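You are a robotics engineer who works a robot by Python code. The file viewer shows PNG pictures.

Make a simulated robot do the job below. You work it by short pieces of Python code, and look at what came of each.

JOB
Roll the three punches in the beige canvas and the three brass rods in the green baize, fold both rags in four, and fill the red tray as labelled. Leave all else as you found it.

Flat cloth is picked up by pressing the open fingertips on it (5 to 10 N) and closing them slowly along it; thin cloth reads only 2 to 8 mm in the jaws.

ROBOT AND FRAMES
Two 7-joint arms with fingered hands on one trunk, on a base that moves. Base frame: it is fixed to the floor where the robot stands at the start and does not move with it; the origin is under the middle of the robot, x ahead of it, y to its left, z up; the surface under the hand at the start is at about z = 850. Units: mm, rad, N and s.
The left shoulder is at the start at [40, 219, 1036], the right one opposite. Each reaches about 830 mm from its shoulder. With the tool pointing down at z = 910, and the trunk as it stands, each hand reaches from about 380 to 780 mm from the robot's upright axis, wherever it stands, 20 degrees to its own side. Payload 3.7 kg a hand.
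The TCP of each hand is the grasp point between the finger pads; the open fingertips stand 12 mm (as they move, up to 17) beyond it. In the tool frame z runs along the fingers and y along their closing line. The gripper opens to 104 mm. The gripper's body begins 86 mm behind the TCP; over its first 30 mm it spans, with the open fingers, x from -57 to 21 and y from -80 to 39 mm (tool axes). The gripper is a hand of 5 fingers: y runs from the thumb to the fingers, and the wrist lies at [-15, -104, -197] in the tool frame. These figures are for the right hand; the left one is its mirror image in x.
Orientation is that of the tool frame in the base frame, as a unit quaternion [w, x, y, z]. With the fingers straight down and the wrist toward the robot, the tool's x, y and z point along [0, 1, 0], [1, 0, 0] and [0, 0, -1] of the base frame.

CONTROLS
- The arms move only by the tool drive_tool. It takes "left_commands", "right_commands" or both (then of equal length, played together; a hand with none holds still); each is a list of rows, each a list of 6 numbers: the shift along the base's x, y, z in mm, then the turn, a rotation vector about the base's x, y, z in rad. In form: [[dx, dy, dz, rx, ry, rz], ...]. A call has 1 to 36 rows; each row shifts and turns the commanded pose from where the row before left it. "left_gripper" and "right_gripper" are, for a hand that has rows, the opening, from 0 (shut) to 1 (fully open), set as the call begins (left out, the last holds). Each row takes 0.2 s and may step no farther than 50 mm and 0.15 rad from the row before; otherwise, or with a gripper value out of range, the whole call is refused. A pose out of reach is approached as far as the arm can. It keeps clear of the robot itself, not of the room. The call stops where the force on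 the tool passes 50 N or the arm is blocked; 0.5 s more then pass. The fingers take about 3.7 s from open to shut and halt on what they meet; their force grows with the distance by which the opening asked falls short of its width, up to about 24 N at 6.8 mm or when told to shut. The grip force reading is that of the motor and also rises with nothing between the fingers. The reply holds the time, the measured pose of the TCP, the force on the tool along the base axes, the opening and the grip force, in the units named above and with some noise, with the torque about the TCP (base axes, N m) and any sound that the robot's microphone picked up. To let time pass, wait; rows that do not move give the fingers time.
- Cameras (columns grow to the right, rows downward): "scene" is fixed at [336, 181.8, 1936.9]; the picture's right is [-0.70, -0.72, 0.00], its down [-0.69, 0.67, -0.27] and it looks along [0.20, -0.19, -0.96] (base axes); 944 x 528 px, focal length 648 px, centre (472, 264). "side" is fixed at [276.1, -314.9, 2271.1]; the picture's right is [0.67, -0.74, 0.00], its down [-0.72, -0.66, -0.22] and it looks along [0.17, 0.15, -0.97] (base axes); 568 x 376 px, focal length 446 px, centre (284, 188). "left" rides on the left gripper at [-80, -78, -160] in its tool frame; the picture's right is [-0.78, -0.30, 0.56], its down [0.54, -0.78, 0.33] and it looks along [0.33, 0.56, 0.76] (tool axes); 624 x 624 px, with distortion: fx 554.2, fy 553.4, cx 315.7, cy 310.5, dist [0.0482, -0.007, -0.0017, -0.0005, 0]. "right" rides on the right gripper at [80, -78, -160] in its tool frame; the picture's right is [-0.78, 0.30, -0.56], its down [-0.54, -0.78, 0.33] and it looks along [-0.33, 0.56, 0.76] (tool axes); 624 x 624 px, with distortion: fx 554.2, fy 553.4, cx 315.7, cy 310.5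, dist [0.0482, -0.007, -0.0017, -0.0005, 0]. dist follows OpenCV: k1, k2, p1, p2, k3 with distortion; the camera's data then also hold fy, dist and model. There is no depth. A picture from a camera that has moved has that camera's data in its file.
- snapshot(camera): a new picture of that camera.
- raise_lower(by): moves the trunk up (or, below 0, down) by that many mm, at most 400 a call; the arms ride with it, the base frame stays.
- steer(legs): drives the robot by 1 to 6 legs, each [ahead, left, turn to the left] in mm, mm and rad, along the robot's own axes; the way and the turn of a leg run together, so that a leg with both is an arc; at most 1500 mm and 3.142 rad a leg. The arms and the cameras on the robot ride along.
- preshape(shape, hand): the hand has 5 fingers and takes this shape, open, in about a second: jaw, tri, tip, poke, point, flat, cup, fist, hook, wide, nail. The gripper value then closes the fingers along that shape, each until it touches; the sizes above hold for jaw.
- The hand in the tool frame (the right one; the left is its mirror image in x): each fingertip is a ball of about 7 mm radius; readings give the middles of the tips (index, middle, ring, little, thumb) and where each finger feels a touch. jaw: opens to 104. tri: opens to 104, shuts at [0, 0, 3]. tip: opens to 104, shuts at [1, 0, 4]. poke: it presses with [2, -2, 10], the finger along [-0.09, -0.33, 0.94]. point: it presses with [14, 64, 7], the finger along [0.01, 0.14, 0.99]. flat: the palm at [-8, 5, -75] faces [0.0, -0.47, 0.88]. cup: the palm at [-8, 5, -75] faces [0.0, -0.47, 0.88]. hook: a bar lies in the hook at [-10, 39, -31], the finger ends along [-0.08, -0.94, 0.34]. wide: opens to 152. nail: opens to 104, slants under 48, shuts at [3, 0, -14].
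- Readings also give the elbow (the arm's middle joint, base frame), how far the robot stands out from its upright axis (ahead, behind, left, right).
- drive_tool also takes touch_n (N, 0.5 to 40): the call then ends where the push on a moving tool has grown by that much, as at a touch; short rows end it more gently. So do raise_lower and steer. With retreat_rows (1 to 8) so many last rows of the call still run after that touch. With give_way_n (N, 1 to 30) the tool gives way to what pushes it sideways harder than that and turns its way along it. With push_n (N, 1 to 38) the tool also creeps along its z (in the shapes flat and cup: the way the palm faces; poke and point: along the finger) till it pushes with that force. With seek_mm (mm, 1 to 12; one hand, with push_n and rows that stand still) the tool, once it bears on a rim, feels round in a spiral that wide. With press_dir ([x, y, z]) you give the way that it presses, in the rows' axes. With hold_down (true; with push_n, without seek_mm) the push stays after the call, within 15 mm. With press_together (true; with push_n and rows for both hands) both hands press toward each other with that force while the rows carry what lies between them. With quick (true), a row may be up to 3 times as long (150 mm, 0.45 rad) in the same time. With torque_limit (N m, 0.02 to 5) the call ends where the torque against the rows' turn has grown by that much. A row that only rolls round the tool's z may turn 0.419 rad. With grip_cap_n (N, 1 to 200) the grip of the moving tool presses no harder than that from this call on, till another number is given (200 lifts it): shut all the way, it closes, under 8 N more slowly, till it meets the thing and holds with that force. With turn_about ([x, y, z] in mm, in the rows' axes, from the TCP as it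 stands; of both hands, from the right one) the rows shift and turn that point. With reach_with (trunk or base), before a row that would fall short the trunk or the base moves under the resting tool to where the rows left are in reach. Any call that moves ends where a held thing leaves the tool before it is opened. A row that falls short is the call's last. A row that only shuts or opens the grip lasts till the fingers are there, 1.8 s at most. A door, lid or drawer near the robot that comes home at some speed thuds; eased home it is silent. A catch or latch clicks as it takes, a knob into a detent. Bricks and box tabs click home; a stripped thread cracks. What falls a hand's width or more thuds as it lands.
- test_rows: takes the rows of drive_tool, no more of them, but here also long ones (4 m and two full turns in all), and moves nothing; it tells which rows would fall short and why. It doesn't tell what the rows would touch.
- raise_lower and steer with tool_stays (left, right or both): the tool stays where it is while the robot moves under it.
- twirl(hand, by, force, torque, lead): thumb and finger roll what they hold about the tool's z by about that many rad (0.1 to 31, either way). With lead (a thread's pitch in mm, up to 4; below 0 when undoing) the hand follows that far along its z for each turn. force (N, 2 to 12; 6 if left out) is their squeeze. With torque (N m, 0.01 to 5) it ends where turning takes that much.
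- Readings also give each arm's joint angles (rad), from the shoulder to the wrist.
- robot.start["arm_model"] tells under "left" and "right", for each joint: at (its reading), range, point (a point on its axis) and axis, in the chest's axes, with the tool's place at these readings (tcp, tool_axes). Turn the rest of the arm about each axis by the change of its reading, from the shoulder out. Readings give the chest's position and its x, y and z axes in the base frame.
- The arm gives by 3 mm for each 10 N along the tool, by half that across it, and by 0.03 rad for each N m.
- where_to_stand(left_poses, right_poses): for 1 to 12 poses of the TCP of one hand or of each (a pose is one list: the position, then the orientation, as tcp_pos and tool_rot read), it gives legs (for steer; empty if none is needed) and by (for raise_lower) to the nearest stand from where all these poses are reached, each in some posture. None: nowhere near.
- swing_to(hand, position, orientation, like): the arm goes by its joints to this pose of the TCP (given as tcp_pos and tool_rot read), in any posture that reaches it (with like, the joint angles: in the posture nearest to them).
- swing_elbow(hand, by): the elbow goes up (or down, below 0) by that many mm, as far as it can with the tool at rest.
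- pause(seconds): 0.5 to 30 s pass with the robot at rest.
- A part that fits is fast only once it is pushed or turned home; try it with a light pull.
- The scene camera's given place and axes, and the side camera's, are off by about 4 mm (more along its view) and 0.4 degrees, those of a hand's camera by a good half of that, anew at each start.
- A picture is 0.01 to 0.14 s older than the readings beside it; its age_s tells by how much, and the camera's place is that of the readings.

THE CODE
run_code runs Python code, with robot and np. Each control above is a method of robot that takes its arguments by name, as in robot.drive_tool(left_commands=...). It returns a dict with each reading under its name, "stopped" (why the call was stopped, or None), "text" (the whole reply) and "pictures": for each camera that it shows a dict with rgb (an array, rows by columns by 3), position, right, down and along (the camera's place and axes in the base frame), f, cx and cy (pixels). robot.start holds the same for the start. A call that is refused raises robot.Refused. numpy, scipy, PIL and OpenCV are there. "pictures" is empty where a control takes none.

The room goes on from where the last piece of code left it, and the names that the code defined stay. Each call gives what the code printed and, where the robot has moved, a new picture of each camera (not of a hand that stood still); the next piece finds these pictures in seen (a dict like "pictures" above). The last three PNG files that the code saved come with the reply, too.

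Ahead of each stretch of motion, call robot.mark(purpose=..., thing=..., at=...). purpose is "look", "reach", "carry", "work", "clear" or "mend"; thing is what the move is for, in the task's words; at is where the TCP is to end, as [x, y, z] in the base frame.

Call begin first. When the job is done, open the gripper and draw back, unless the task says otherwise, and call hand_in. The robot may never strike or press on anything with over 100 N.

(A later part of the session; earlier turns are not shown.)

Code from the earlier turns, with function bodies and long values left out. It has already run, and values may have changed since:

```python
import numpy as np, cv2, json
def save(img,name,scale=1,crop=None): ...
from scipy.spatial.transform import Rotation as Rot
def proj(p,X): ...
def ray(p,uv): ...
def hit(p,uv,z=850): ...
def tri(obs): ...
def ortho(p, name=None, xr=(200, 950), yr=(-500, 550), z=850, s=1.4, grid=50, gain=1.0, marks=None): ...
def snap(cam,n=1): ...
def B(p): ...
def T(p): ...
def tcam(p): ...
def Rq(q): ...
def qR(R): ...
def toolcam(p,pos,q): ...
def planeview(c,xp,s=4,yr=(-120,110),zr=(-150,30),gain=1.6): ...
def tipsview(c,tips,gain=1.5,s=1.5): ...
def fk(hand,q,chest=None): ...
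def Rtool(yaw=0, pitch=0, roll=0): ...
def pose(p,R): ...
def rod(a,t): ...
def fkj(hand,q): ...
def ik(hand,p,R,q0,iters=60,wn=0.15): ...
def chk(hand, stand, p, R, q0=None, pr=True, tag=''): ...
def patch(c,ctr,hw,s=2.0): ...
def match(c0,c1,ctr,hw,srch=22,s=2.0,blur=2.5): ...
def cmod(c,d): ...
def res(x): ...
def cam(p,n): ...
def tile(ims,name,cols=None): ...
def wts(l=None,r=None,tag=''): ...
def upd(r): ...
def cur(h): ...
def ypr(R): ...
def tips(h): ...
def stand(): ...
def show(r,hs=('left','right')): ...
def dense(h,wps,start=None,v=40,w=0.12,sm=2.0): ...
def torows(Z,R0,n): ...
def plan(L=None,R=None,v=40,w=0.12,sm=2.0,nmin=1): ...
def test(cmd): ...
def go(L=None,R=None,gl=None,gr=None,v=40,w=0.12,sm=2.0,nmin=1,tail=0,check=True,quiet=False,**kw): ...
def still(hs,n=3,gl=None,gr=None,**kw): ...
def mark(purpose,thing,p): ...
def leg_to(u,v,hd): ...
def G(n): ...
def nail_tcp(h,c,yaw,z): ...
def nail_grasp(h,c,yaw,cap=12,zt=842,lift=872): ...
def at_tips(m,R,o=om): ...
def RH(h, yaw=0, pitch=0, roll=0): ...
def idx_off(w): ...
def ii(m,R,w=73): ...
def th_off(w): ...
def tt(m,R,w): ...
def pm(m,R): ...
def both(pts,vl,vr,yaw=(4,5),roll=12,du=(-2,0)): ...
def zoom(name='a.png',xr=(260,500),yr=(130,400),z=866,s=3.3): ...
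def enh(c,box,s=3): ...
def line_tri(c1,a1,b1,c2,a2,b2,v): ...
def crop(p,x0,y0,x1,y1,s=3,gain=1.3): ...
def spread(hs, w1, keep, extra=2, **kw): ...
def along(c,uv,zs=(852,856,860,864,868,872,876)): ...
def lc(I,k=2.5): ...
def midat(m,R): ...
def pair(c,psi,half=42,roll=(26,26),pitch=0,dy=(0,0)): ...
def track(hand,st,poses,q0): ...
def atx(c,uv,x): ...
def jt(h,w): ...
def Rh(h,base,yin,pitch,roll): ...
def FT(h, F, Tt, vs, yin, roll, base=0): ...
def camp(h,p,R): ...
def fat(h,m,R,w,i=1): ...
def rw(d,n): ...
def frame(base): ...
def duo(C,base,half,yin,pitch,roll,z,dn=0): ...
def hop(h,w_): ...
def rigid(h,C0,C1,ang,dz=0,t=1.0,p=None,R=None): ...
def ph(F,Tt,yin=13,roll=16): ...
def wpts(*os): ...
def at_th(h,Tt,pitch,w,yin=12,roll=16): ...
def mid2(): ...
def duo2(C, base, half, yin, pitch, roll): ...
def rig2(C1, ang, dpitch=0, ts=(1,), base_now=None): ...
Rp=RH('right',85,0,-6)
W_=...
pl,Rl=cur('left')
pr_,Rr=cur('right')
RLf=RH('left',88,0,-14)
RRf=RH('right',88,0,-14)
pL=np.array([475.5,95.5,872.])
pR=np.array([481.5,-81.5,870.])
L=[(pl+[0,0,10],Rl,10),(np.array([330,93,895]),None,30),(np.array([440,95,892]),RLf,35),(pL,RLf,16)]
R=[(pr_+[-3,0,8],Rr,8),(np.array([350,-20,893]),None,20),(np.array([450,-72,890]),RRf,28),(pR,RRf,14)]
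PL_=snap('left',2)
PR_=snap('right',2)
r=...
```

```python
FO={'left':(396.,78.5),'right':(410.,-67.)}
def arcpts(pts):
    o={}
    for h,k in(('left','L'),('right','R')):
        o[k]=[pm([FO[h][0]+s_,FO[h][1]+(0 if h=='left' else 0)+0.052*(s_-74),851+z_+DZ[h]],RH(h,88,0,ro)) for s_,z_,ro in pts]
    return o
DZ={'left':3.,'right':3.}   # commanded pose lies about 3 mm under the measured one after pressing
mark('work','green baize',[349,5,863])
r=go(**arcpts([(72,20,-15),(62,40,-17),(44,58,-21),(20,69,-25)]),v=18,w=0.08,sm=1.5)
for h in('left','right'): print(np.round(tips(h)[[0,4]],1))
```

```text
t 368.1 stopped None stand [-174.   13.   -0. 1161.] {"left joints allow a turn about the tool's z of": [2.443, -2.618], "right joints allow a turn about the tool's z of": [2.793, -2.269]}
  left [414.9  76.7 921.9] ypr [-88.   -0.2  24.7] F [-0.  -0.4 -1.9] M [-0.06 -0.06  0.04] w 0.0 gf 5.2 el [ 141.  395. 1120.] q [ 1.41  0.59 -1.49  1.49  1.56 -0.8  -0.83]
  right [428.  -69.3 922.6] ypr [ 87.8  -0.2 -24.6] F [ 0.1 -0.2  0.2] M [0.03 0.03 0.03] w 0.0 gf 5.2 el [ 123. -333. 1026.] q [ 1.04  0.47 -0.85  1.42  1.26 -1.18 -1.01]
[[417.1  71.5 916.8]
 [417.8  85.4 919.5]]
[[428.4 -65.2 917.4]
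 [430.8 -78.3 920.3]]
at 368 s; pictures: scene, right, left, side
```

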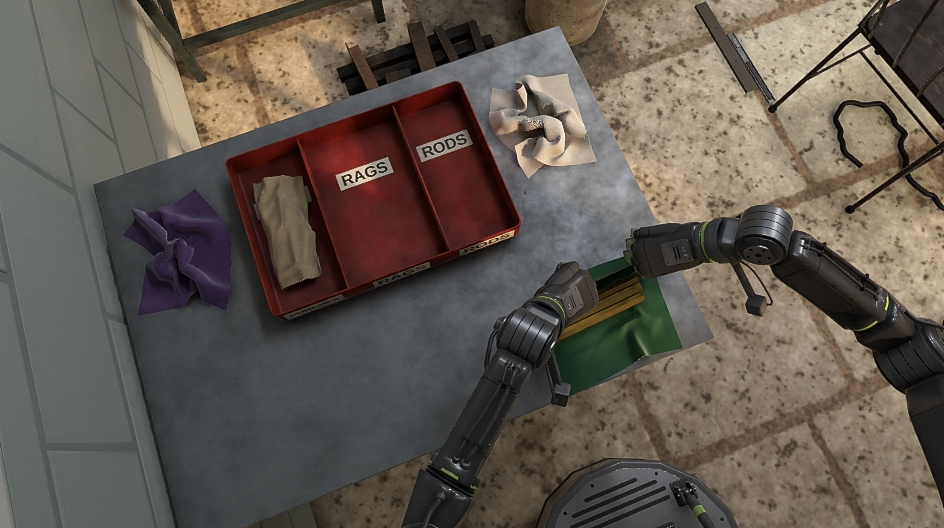

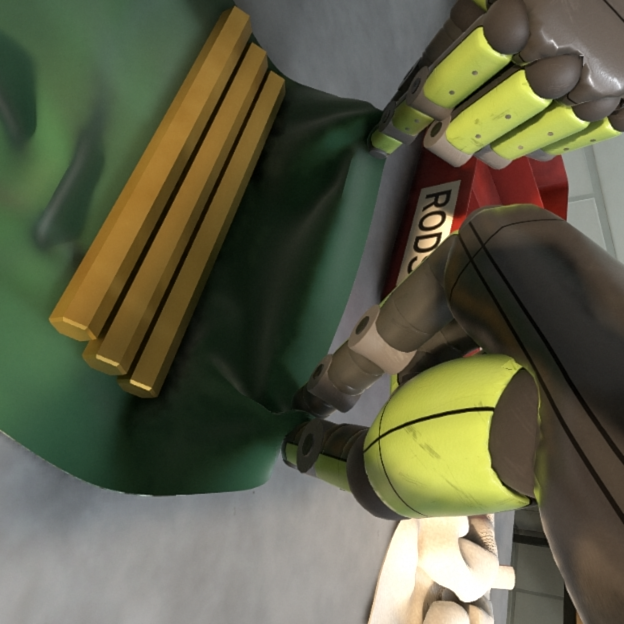

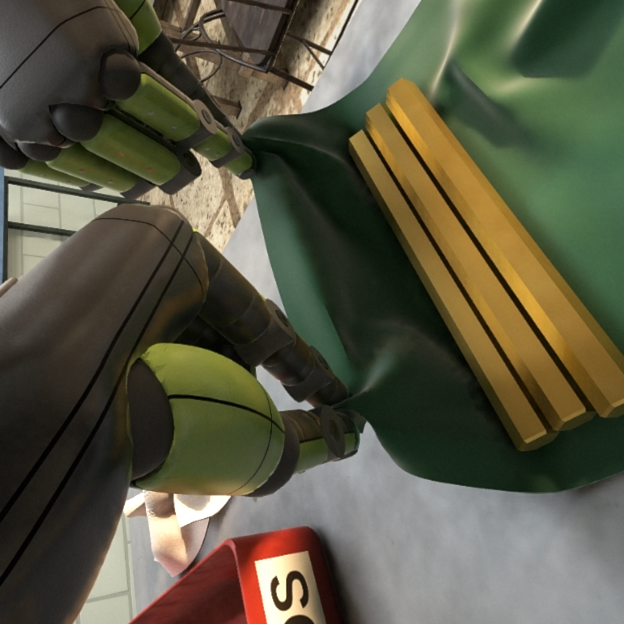

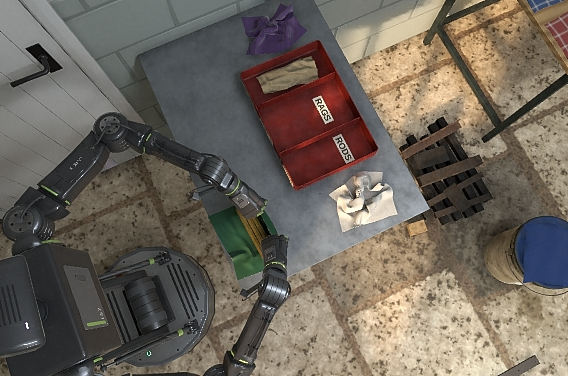

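```python
DZ={'left':1.,'right':1.}
def arcpts(pts):
    o={}
    for h,k,sg in(('left','L',1),('right','R',-1)):
        o[k]=[pm([FO[h][0]+s_,FO[h][1]+sg*dv+0.052*(s_-74),851+z_+DZ[h]],RH(h,88,0,ro)) for s_,z_,ro,dv in pts]
    return o
A=arcpts([(-8,69,-34,2),(-34,57,-44,4),(-50,38,-51,5)])
r=go(**A,v=18,w=0.09,sm=1.5)
for h in('left','right'): print(np.round(tips(h)[[0,4]],1))
zoom('a.png',xr=(220,510),yr=(-150,150),z=865,s=3)
```

```text
t 370.1 stopped None stand [-174.   13.   -0. 1161.] {"left joints allow a turn about the tool's z of": [4.014, -2.094], "right joints allow a turn about the tool's z of": [1.222, -4.014]}
  left [342.4  75.7 893.4] ypr [-88.2   0.2  50.9] F [ 0.5 -3.5 -2.7] M [-0.08 -0.26  0.16] w 0.0 gf 11.7 el [  81.  446. 1054.] q [ 1.09  0.79 -1.46  2.04  0.42 -0.67 -0.22]
  right [357.  -76.8 893.1] ypr [ 88.2  -0.  -51.3] F [-0.2  2.   0.3] M [0.03 0.   0.04] w 0.0 gf 12.2 el [  26. -399.  968.] q [ 0.64  0.71 -0.85  1.99  0.71 -0.8  -0.85]
[[344.7  68.6 888. ]
 [347.7  82.2 892.9]]
[[359.  -71.3 887.8]
 [361.6 -82.5 894.3]]
at 370 s; pictures: scene, right, left, side, a.png
```

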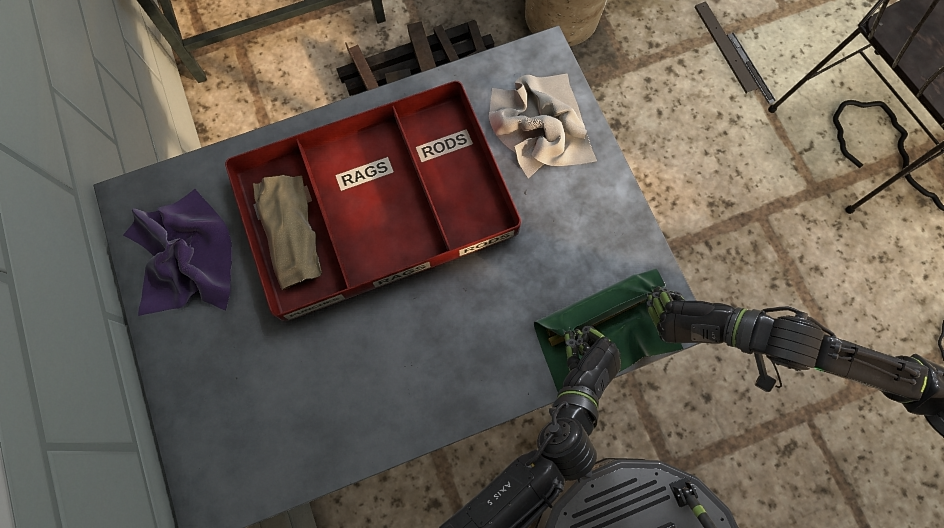

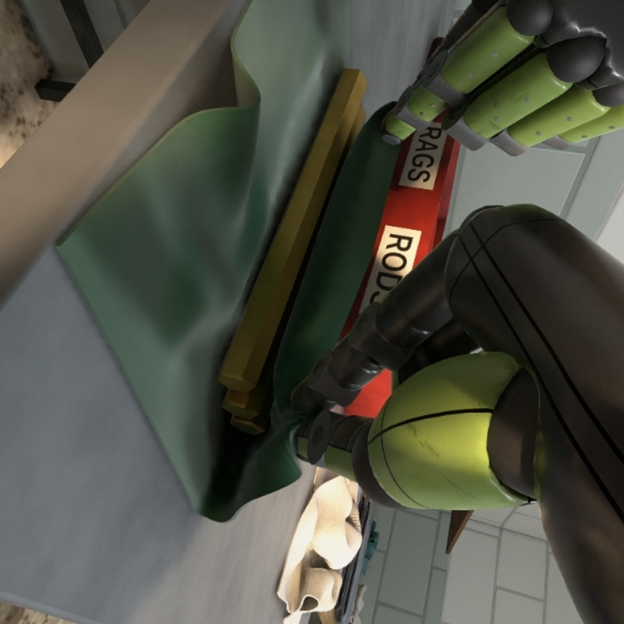

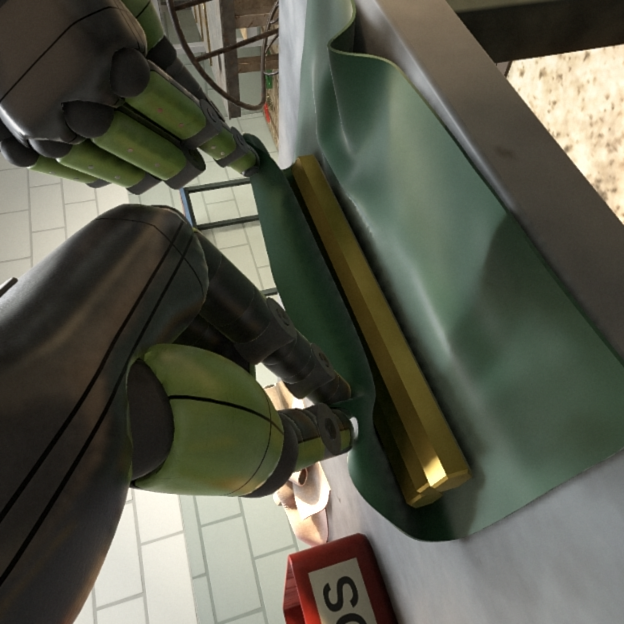

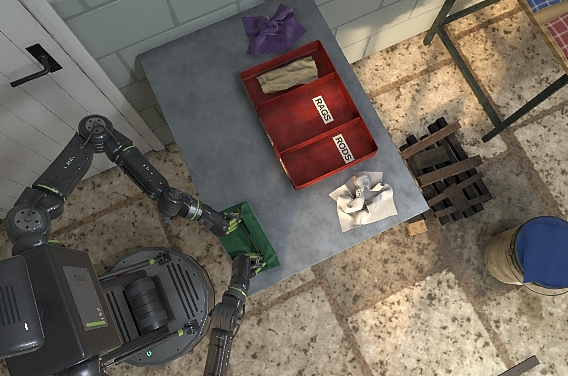

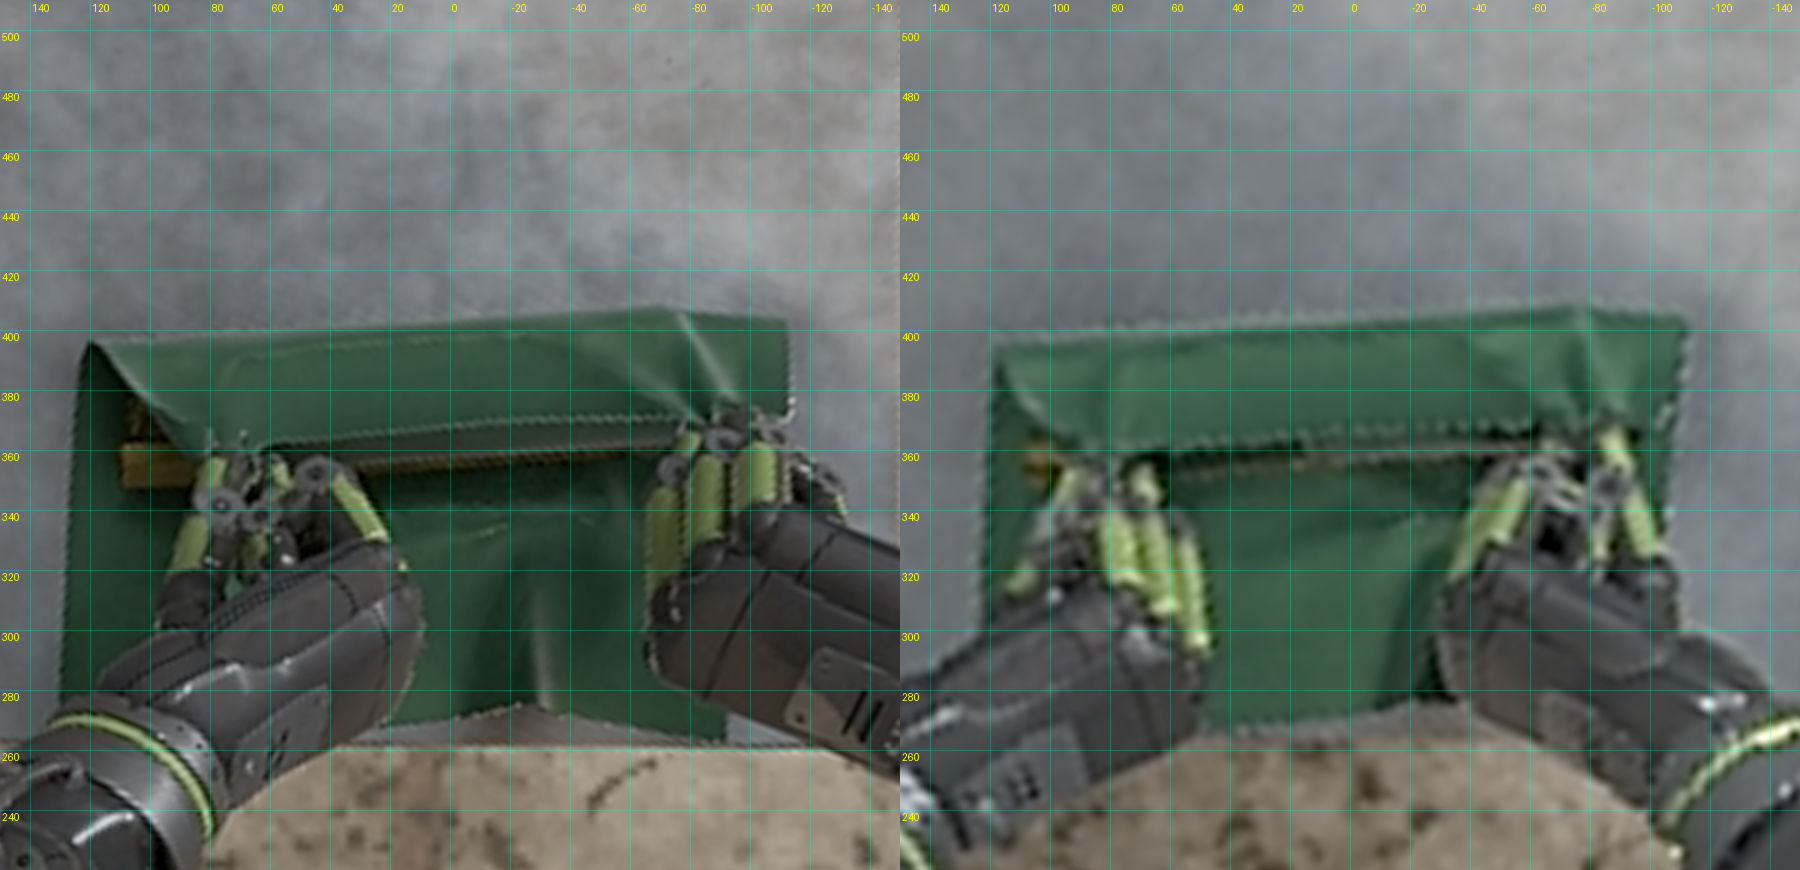

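```python
DZ={'left':0.5,'right':0.5}
A=arcpts([(-55,24,-57,4),(-54,11,-61,3)])
r=go(**A,v=10,w=0.06,sm=1.5)
for h in('left','right'): print(np.round(tips(h)[[0,4]],1))
mark('clear','green baize',[340,5,866])
r=upd(robot.drive_tool(left_commands=rw([0,6,0],3)+rw([0,0,0],2),right_commands=rw([0,-6,0],3)+rw([0,0,0],2),left_gripper=22/104,right_gripper=22/104)); show(r)
zoom('a.png',xr=(220,510),yr=(-150,150),z=860,s=3)
```

```text
t 371.7 stopped None stand [-174.   13.   -0. 1160.] {"left joints allow a turn about the tool's z of": [3.84, -1.745], "right joints allow a turn about the tool's z of": [1.222, -4.014]}
  left [337.5  73.8 866.6] ypr [-88.   -0.   61.2] F [-1.9 -3.   2.2] M [-0.1  -0.42  0.22] w 0.0 gf 12.3 el [  57.  442. 1009.] q [ 0.87  0.77 -1.4   2.03  0.   -0.63 -0.13]
  right [351.5 -76.8 867.7] ypr [ 88.1   0.1 -61.5] F [-1.7  1.   5.9] M [ 0.08 -0.    0.09] w 0.0 gf 11.8 el [ -10. -395.  940.] q [ 0.46  0.69 -0.83  1.99  0.44 -0.6  -0.86]
[[341.9  67.5 863.1]
 [341.8  80.  868.3]]
[[355.4 -70.5 864.5]
 [355.5 -81.9 869.6]]
t 373.2 stopped None stand [-174.   13.   -0. 1160.] {'left_mean force': [-1.05, -1.61, -2.77], 'right_mean force': [-0.5, -0.38, 1.14], "left joints allow a turn about the tool's z of": [3.84, -1.745], "right joints allow a turn about the tool's z of": [1.222, -3.84]}
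  left [339.9  81.2 863.1] ypr [-87.5   0.   61.1] F [ 0.  -1.7 -3.3] M [-0.08 -0.38  0.28] w 22.4 gf 7.2 el [  53.  446. 1008.] q [ 0.86  0.79 -1.39  2.03 -0.01 -0.62 -0.12]
  right [352.6 -83.1 863.6] ypr [ 88.    0.  -60.8] F [-0.3 -0.4  0.6] M [-0.    0.05  0.05] w 18.9 gf 0.0 el [ -12. -399.  943.] q [ 0.46  0.71 -0.83  1.99  0.45 -0.59 -0.86]
at 374 s; pictures: scene, right, left, side, a.png
```

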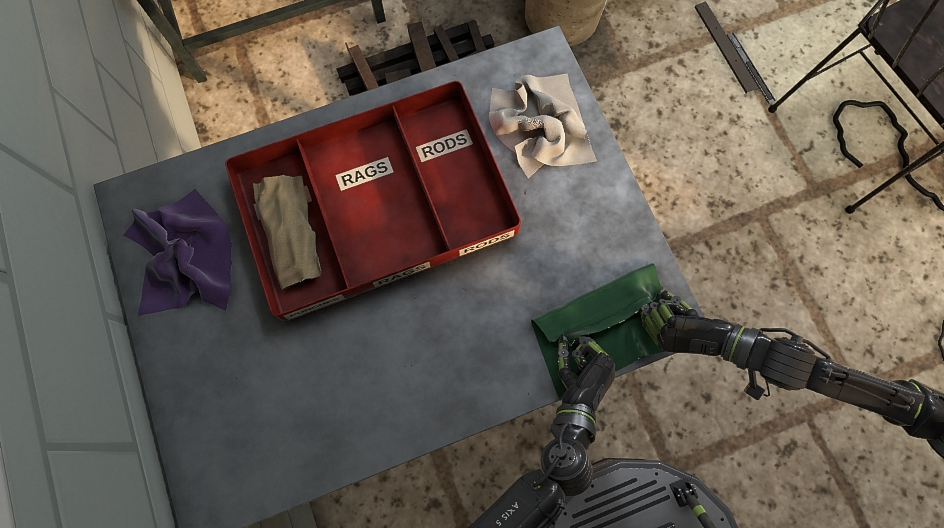

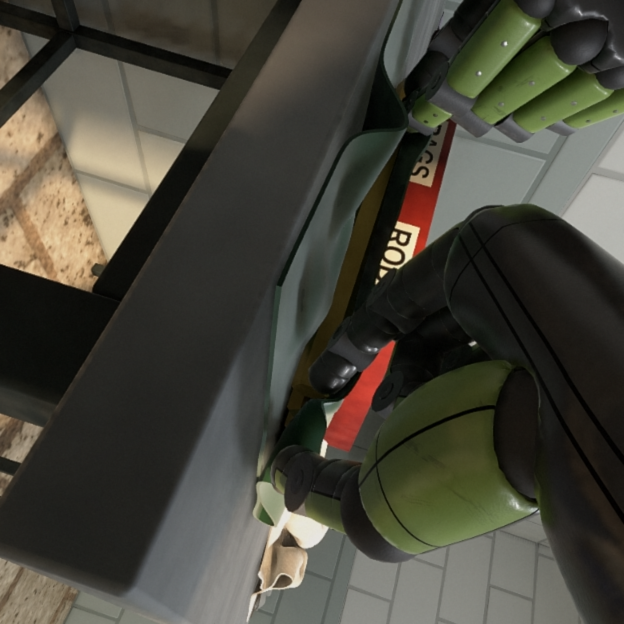

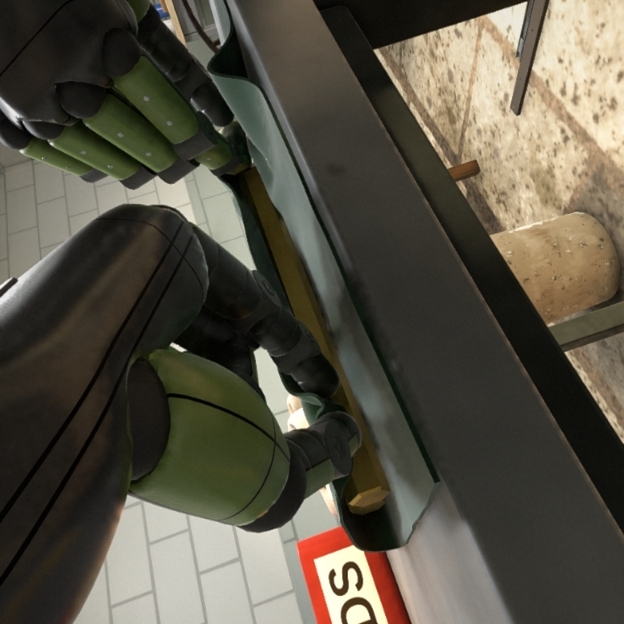

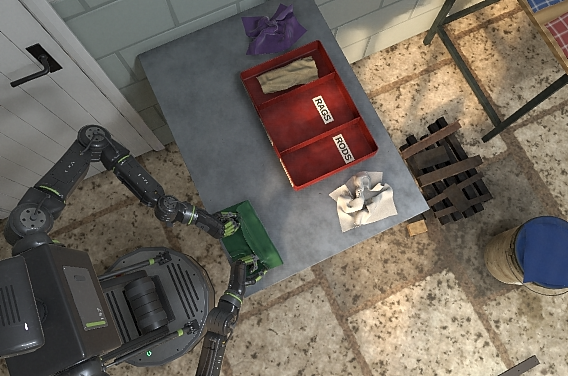

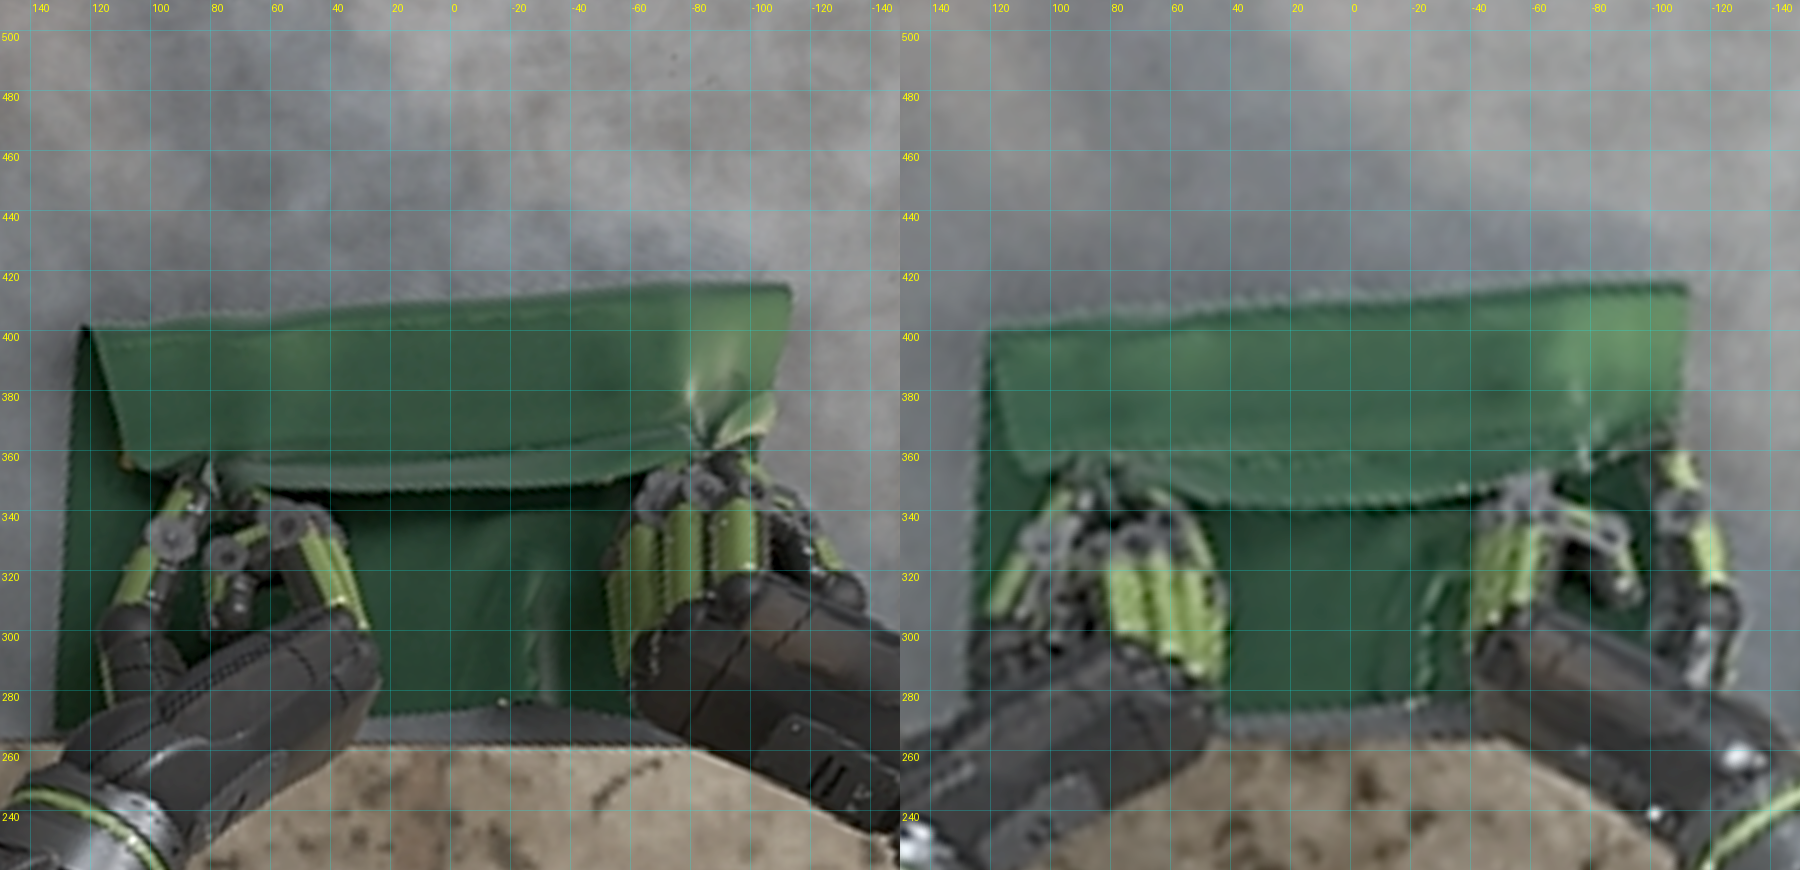

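```python
pl,Rl=cur('left'); pr_,Rr=cur('right')
RL1=RH('left',6,42,12); RR1=RH('right',6,42,12)
def slerp(R0,R1,t): return (Rot.from_matrix(R0)*Rot.from_rotvec(t*Rot.from_matrix(R0.T@R1).as_rotvec())).as_matrix()
IL=np.array([309,100,860.5]); IR=np.array([320,-64,860.5])
def path(h,p,R,I,R1):
    e=ii(I,R1); e2=ii(I+[-8,0,22],R1)
    return [(p+[-10,0,10],R,12),(p+[-45,(I[1]-p[1])*0.3,32],slerp(R,R1,0.2)),(np.array([e2[0][0]-2,e2[0][1],884]),slerp(R,R1,0.75)),(e2[0],R1),(e[0],R1,10)]
L=path('left',pl,Rl,IL,RL1); R=path('right',pr_,Rr,IR,RR1)
cmd=plan(L,R,v=30,w=0.13,sm=1.5); n=len(cmd['left_commands']); print(n,test(cmd))
# clearance of thumb tip and curled fingers along the way
for h,W_ in(('left',L),('right',R)):
    Z_,R0=dense(h,W_,v=30,w=0.13,sm=1.5)
    for k,i in enumerate(np.linspace(0,len(Z_)-1,n+1).astype(int)):
        Rk=Rot.from_rotvec(Z_[i,3:]).as_matrix()@R0; w_=min(73,21+5.6*k)
        print(h[0],k,np.round(Z_[i,:3]),'th',np.round(Z_[i,:3]+Rk@th_off(w_)),'ix',np.round(Z_[i,:3]+Rk@idx_off(w_)),'cam',np.round(camp(h,Z_[i,:3],Rk)))
```

```text
17 every row is in reach
l 0 [340.  81. 863.] th [341. 100. 862.] ix [344.  64. 861.] cam [158. 151. 870.]
l 1 [337.  81. 866.] th [339. 103. 864.] ix [342.  61. 864.] cam [155. 151. 873.]
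l 2 [328.  82. 873.] th [329. 106. 872.] ix [333.  59. 872.] cam [146. 150. 881.]
l 3 [315.  84. 883.] th [314. 110. 878.] ix [321.  58. 883.] cam [129. 143. 890.]
l 4 [301.  86. 891.] th [298. 115. 883.] ix [309.  59. 895.] cam [112. 135. 900.]
l 5 [292.  89. 894.] th [286. 119. 882.] ix [303.  60. 901.] cam [101. 127. 905.]
l 6 [287.  91. 892.] th [279. 122. 877.] ix [301.  61. 903.] cam [ 95. 119. 907.]
l 7 [283.  94. 891.] th [270. 124. 871.] ix [300.  64. 906.] cam [ 89. 112. 910.]
l 8 [278.  97. 889.] th [262. 126. 865.] ix [299.  68. 908.] cam [ 85. 106. 915.]
l 9 [273.  99. 887.] th [253. 126. 860.] ix [298.  72. 910.] cam [ 81. 100. 920.]
l 10 [269. 102. 886.] th [246. 125. 855.] ix [296.  78. 910.] cam [ 78.  95. 926.]
l 11 [265. 104. 882.] th [240. 122. 851.] ix [295.  85. 908.] cam [ 77.  90. 931.]
l 12 [265. 104. 875.] th [237. 118. 842.] ix [297.  90. 901.] cam [ 80.  85. 932.]
l 13 [266. 104. 865.] th [236. 112. 833.] ix [299.  95. 892.] cam [ 84.  81. 932.]
l 14 [267. 104. 856.] th [236. 108. 824.] ix [301.  99. 882.] cam [ 89.  78. 931.]
l 15 [270. 104. 847.] th [239. 107. 815.] ix [305. 100. 873.] cam [ 92.  78. 923.]
l 16 [273. 104. 838.] th [242. 107. 806.] ix [308. 100. 864.] cam [ 96.  78. 914.]
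l 17 [274. 104. 834.] th [243. 107. 803.] ix [309. 100. 860.] cam [ 97.  78. 911.]
r 0 [353. -83. 864.] th [ 354. -102.  862.] ix [357. -66. 862.] cam [ 171. -155.  872.]
r 1 [350. -83. 867.] th [ 351. -104.  865.] ix [354. -63. 865.] cam [ 168. -155.  875.]
r 2 [340. -83. 875.] th [ 341. -107.  873.] ix [345. -60. 873.] cam [ 158. -152.  883.]
r 3 [326. -80. 884.] th [ 326. -107.  879.] ix [333. -55. 885.] cam [ 141. -140.  892.]
r 4 [313. -78. 892.] th [ 310. -107.  884.] ix [321. -51. 896.] cam [ 124. -128.  901.]
r 5 [304. -76. 894.] th [ 299. -106.  883.] ix [315. -48. 902.] cam [ 113. -116.  906.]
r 6 [299. -75. 893.] th [ 291. -106.  877.] ix [313. -45. 904.] cam [ 107. -104.  908.]
r 7 [294. -74. 891.] th [ 282. -104.  871.] ix [311. -44. 906.] cam [101. -93. 911.]
r 8 [290. -72. 889.] th [ 274. -102.  865.] ix [310. -44. 908.] cam [ 96. -82. 915.]
r 9 [285. -71. 887.] th [265. -98. 859.] ix [309. -44. 910.] cam [ 92. -72. 920.]
r 10 [280. -70. 886.] th [257. -93. 855.] ix [307. -46. 911.] cam [ 89. -63. 926.]
r 11 [276. -69. 882.] th [251. -87. 851.] ix [306. -50. 908.] cam [ 88. -55. 931.]
r 12 [276. -68. 874.] th [248. -82. 842.] ix [308. -54. 901.] cam [ 91. -49. 932.]
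r 13 [277. -68. 865.] th [247. -76. 833.] ix [310. -59. 892.] cam [ 95. -45. 932.]
r 14 [278. -68. 856.] th [247. -72. 824.] ix [312. -63. 882.] cam [100. -42. 931.]
r 15 [281. -68. 847.] th [250. -71. 815.] ix [316. -64. 873.] cam [103. -42. 923.]
r 16 [284. -68. 838.] th [253. -71. 806.] ix [319. -64. 864.] cam [107. -42. 914.]
r 17 [285. -68. 834.] th [254. -71. 803.] ix [320. -64. 860.] cam [108. -42. 911.]
at 374 s; pictures: scene, side
```

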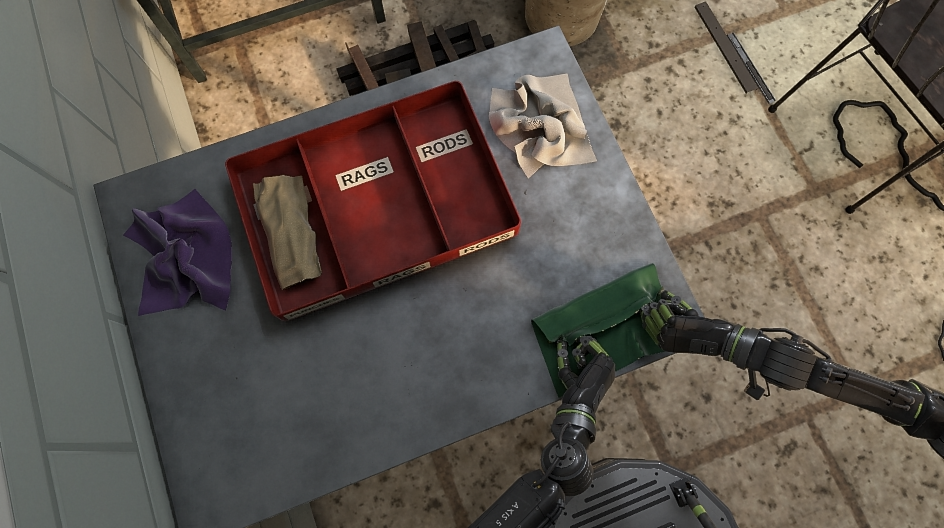

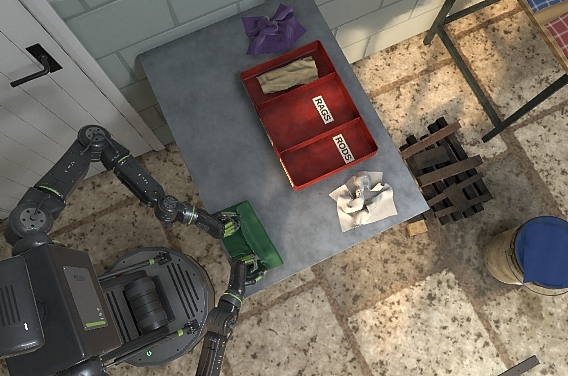

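```python
def path(h,p,R,I,R1):
    e=ii(I,R1); e2=ii(I+[-10,0,22],R1)
    return [(p+[-10,0,10],R,12),(p+[-45,(I[1]-p[1])*0.3,36],slerp(R,R1,0.2)),(np.array([e2[0][0]-6,e2[0][1],897]),slerp(R,R1,0.75)),(e2[0],R1),(e[0],R1,10)]
IR=np.array([318,-64,860.5])
L=path('left',pl,Rl,IL,RL1); R=path('right',pr_,Rr,IR,RR1)
mark('reach','green baize',(L[-1][0]+R[-1][0])/2)
r=go(L,R,gl=73/104,gr=73/104,v=30,w=0.13,sm=1.5)
for h in('left','right'): print(np.round(tips(h),1))
zoom('a.png',xr=(220,510),yr=(-150,150),z=855,s=3)
```

```text
t 378.6 stopped None stand [-174.   13.   -0. 1160.] {'left_touch': [None, [11.9, -0.6, -23.8], None, None, None], "left joints allow a turn about the tool's z of": [2.269, -1.047], "right joints allow a turn about the tool's z of": [0.175, -2.094]}
  left [273.2 104.1 835.3] ypr [ -6.1  42.2 -11.8] F [-1.2 -1.1 -0.9] M [-0.02 -0.28  0.23] w 72.4 gf 0.1 el [-130.  388.  882.] q [-0.06  0.54 -0.66  2.13 -0.66 -0.63  1.2 ]
  right [284.  -68.9 834.8] ypr [ 6.  41.8 11.6] F [-0.6 -0.3  0.9] M [-0.03  0.05  0.02] w 72.4 gf 0.0 el [-188. -231.  849.] q [-0.23  0.11 -0.29  2.09 -0.05 -0.45  0.24]
[[307.7  99.7 861.7]
 [242.9 126.4 866.1]
 [238.3 143.9 867.2]
 [236.9 157.2 869.3]
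 [241.9 108.1 803.2]]
[[ 317.6  -64.2  860.6]
 [ 253.2  -89.4  866.8]
 [ 250.4 -108.1  866.7]
 [ 247.7 -120.4  869.1]
 [ 252.   -71.6  802. ]]
at 379 s; pictures: scene, right, left, side, a.png
```

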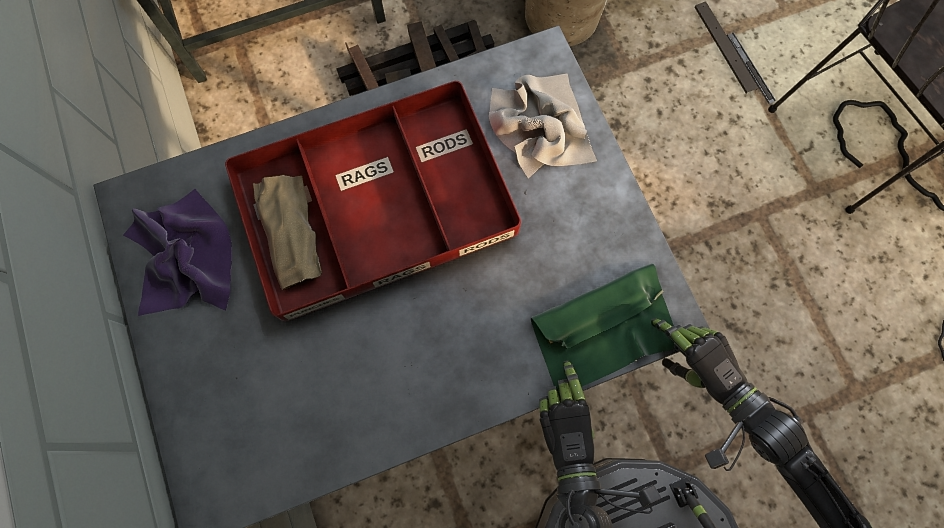

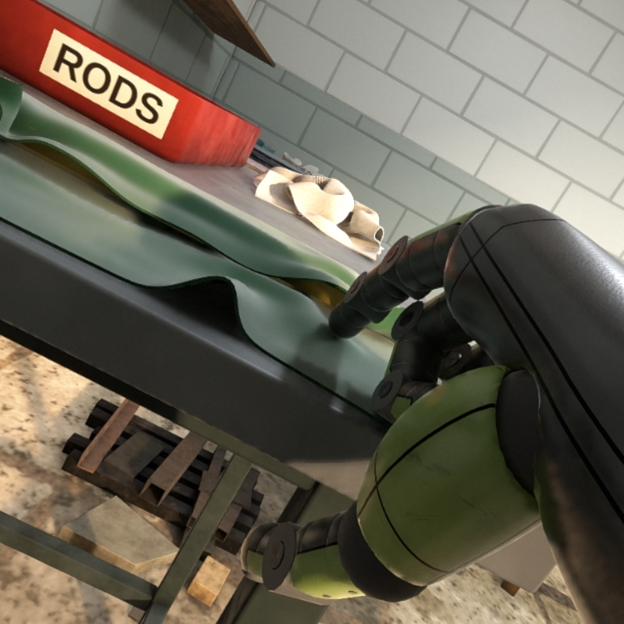

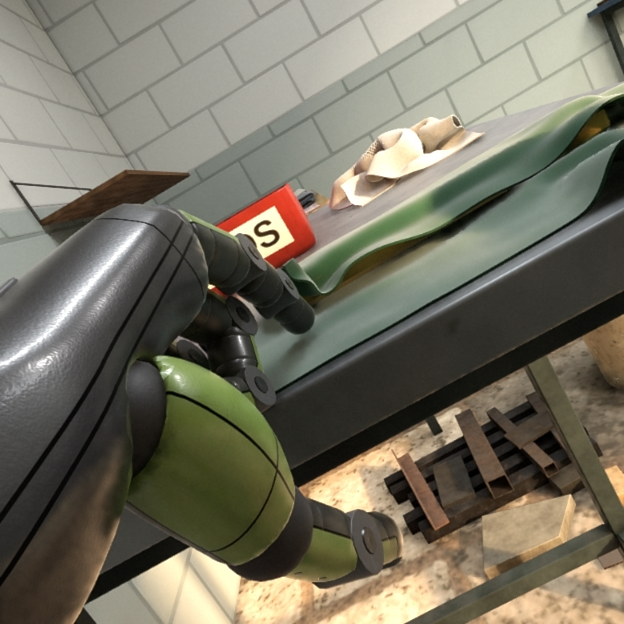

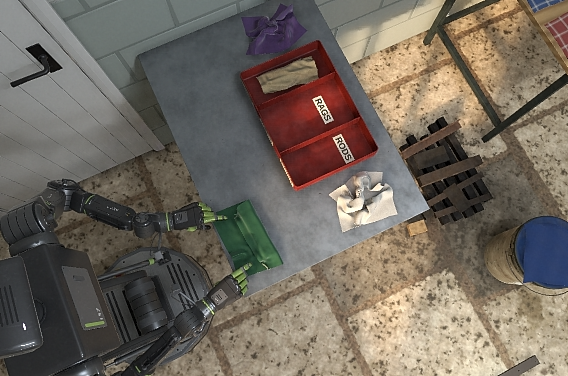

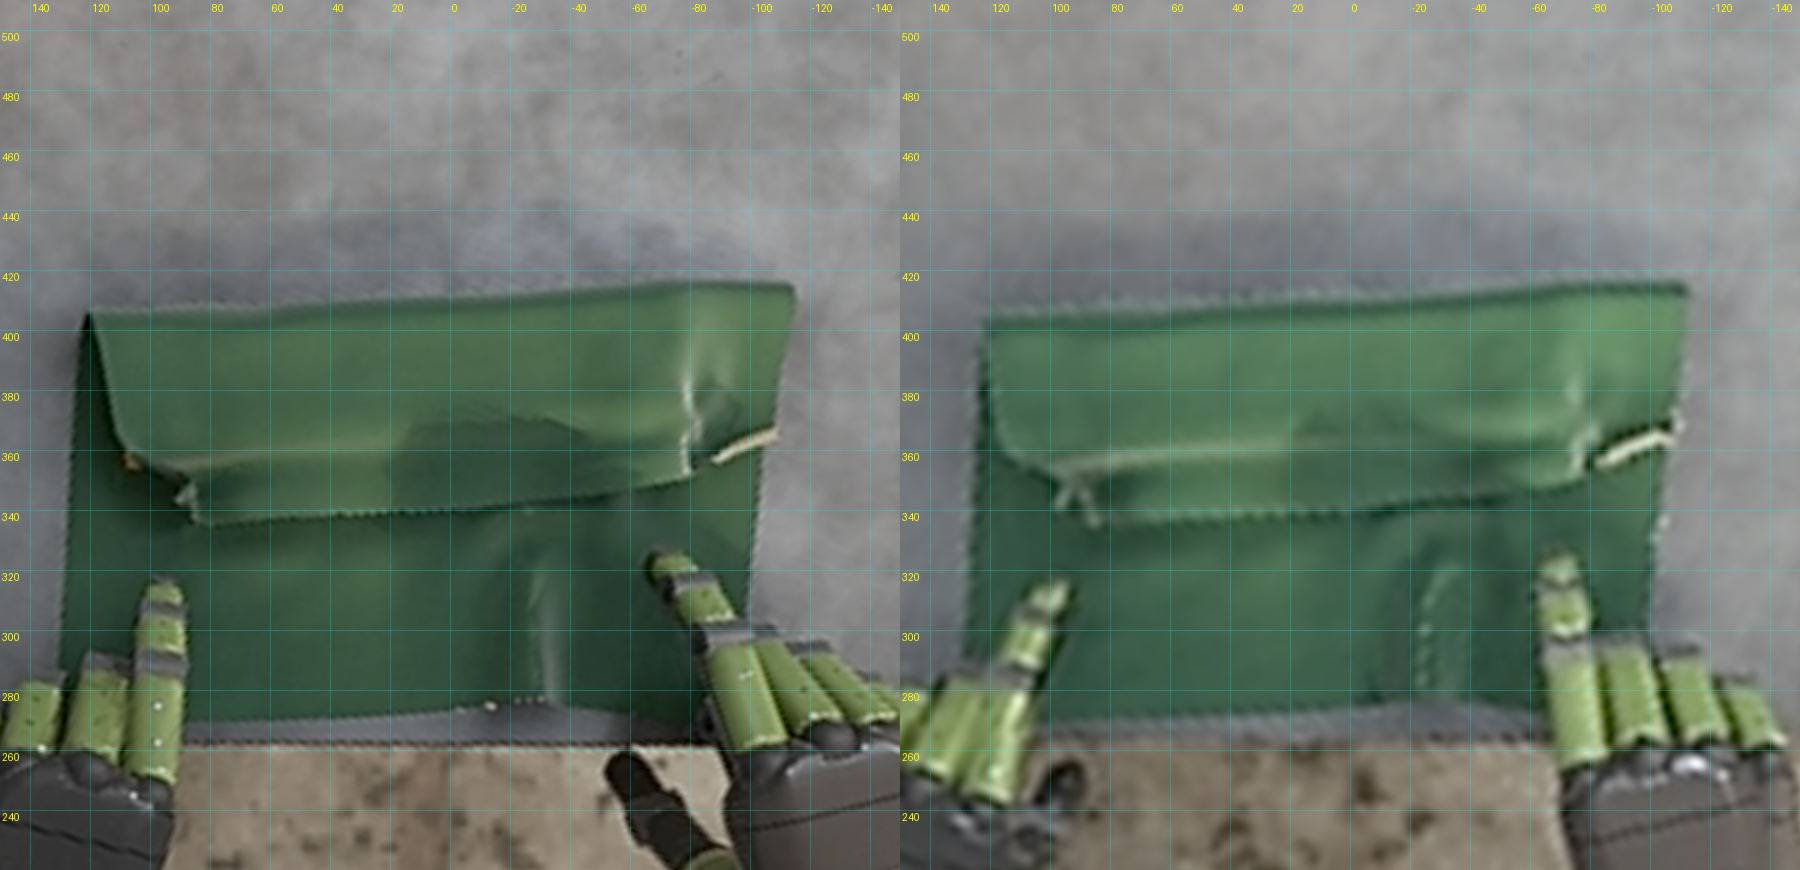

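```python
RL2=RH('left',6,32,12); RR2=RH('right',6,32,12)
mark('work','green baize',[245,17,838])
r=go(L=[ii([306,100,858.5],RL2)],R=[ii([317,-64,858.],RR2)],v=10,w=0.06,sm=1.2,quiet=True)
rowsL=rw([0,0,0],3)+rw([-33,2,0],8); rowsR=rw([0,0,0],3)+rw([-41,-8,0],8)
r=upd(robot.drive_tool(left_commands=rowsL,right_commands=rowsR,push_n=5,press_dir=[0,0,-1])); show(r)
for h in('left','right'): print(np.round(tips(h)[[0,4]],1))
zoom('a.png',xr=(200,490),yr=(-150,150),z=853,s=3)
```

```text
t 382.5 stopped None stand [-174.   13.   -0. 1161.] {'left_touch': [[1.4, 39.8, 9.4], None, None, None, None], "left joints allow a turn about the tool's z of": [1.92, -1.222], "right joints allow a turn about the tool's z of": [0.349, -5.411]}
  left [235.6 106.1 836.5] ypr [ -6.2  32.9 -12. ] F [ 2.  -1.2  6.9] M [-0.02 -0.4   0.1 ] w 73.1 gf 0.0 el [-127.  409.  895.] q [-0.05  0.62 -0.71  2.28 -0.44 -0.84  1.1 ]
  right [238.2 -76.6 835.4] ypr [ 5.9 32.9 12.4] F [1.7 0.3 6.5] M [ 0.05 -0.21  0.12] w 73.1 gf 0.0 el [-206. -259.  857.] q [-0.3   0.2  -0.32  2.26 -0.06 -0.69  0.35]
[[273.6 101.8 857.8]
 [199.5 110.6 810. ]]
[[276.7 -71.5 856.4]
 [201.5 -79.6 808. ]]
at 383 s; pictures: scene, right, left, side, a.png
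```

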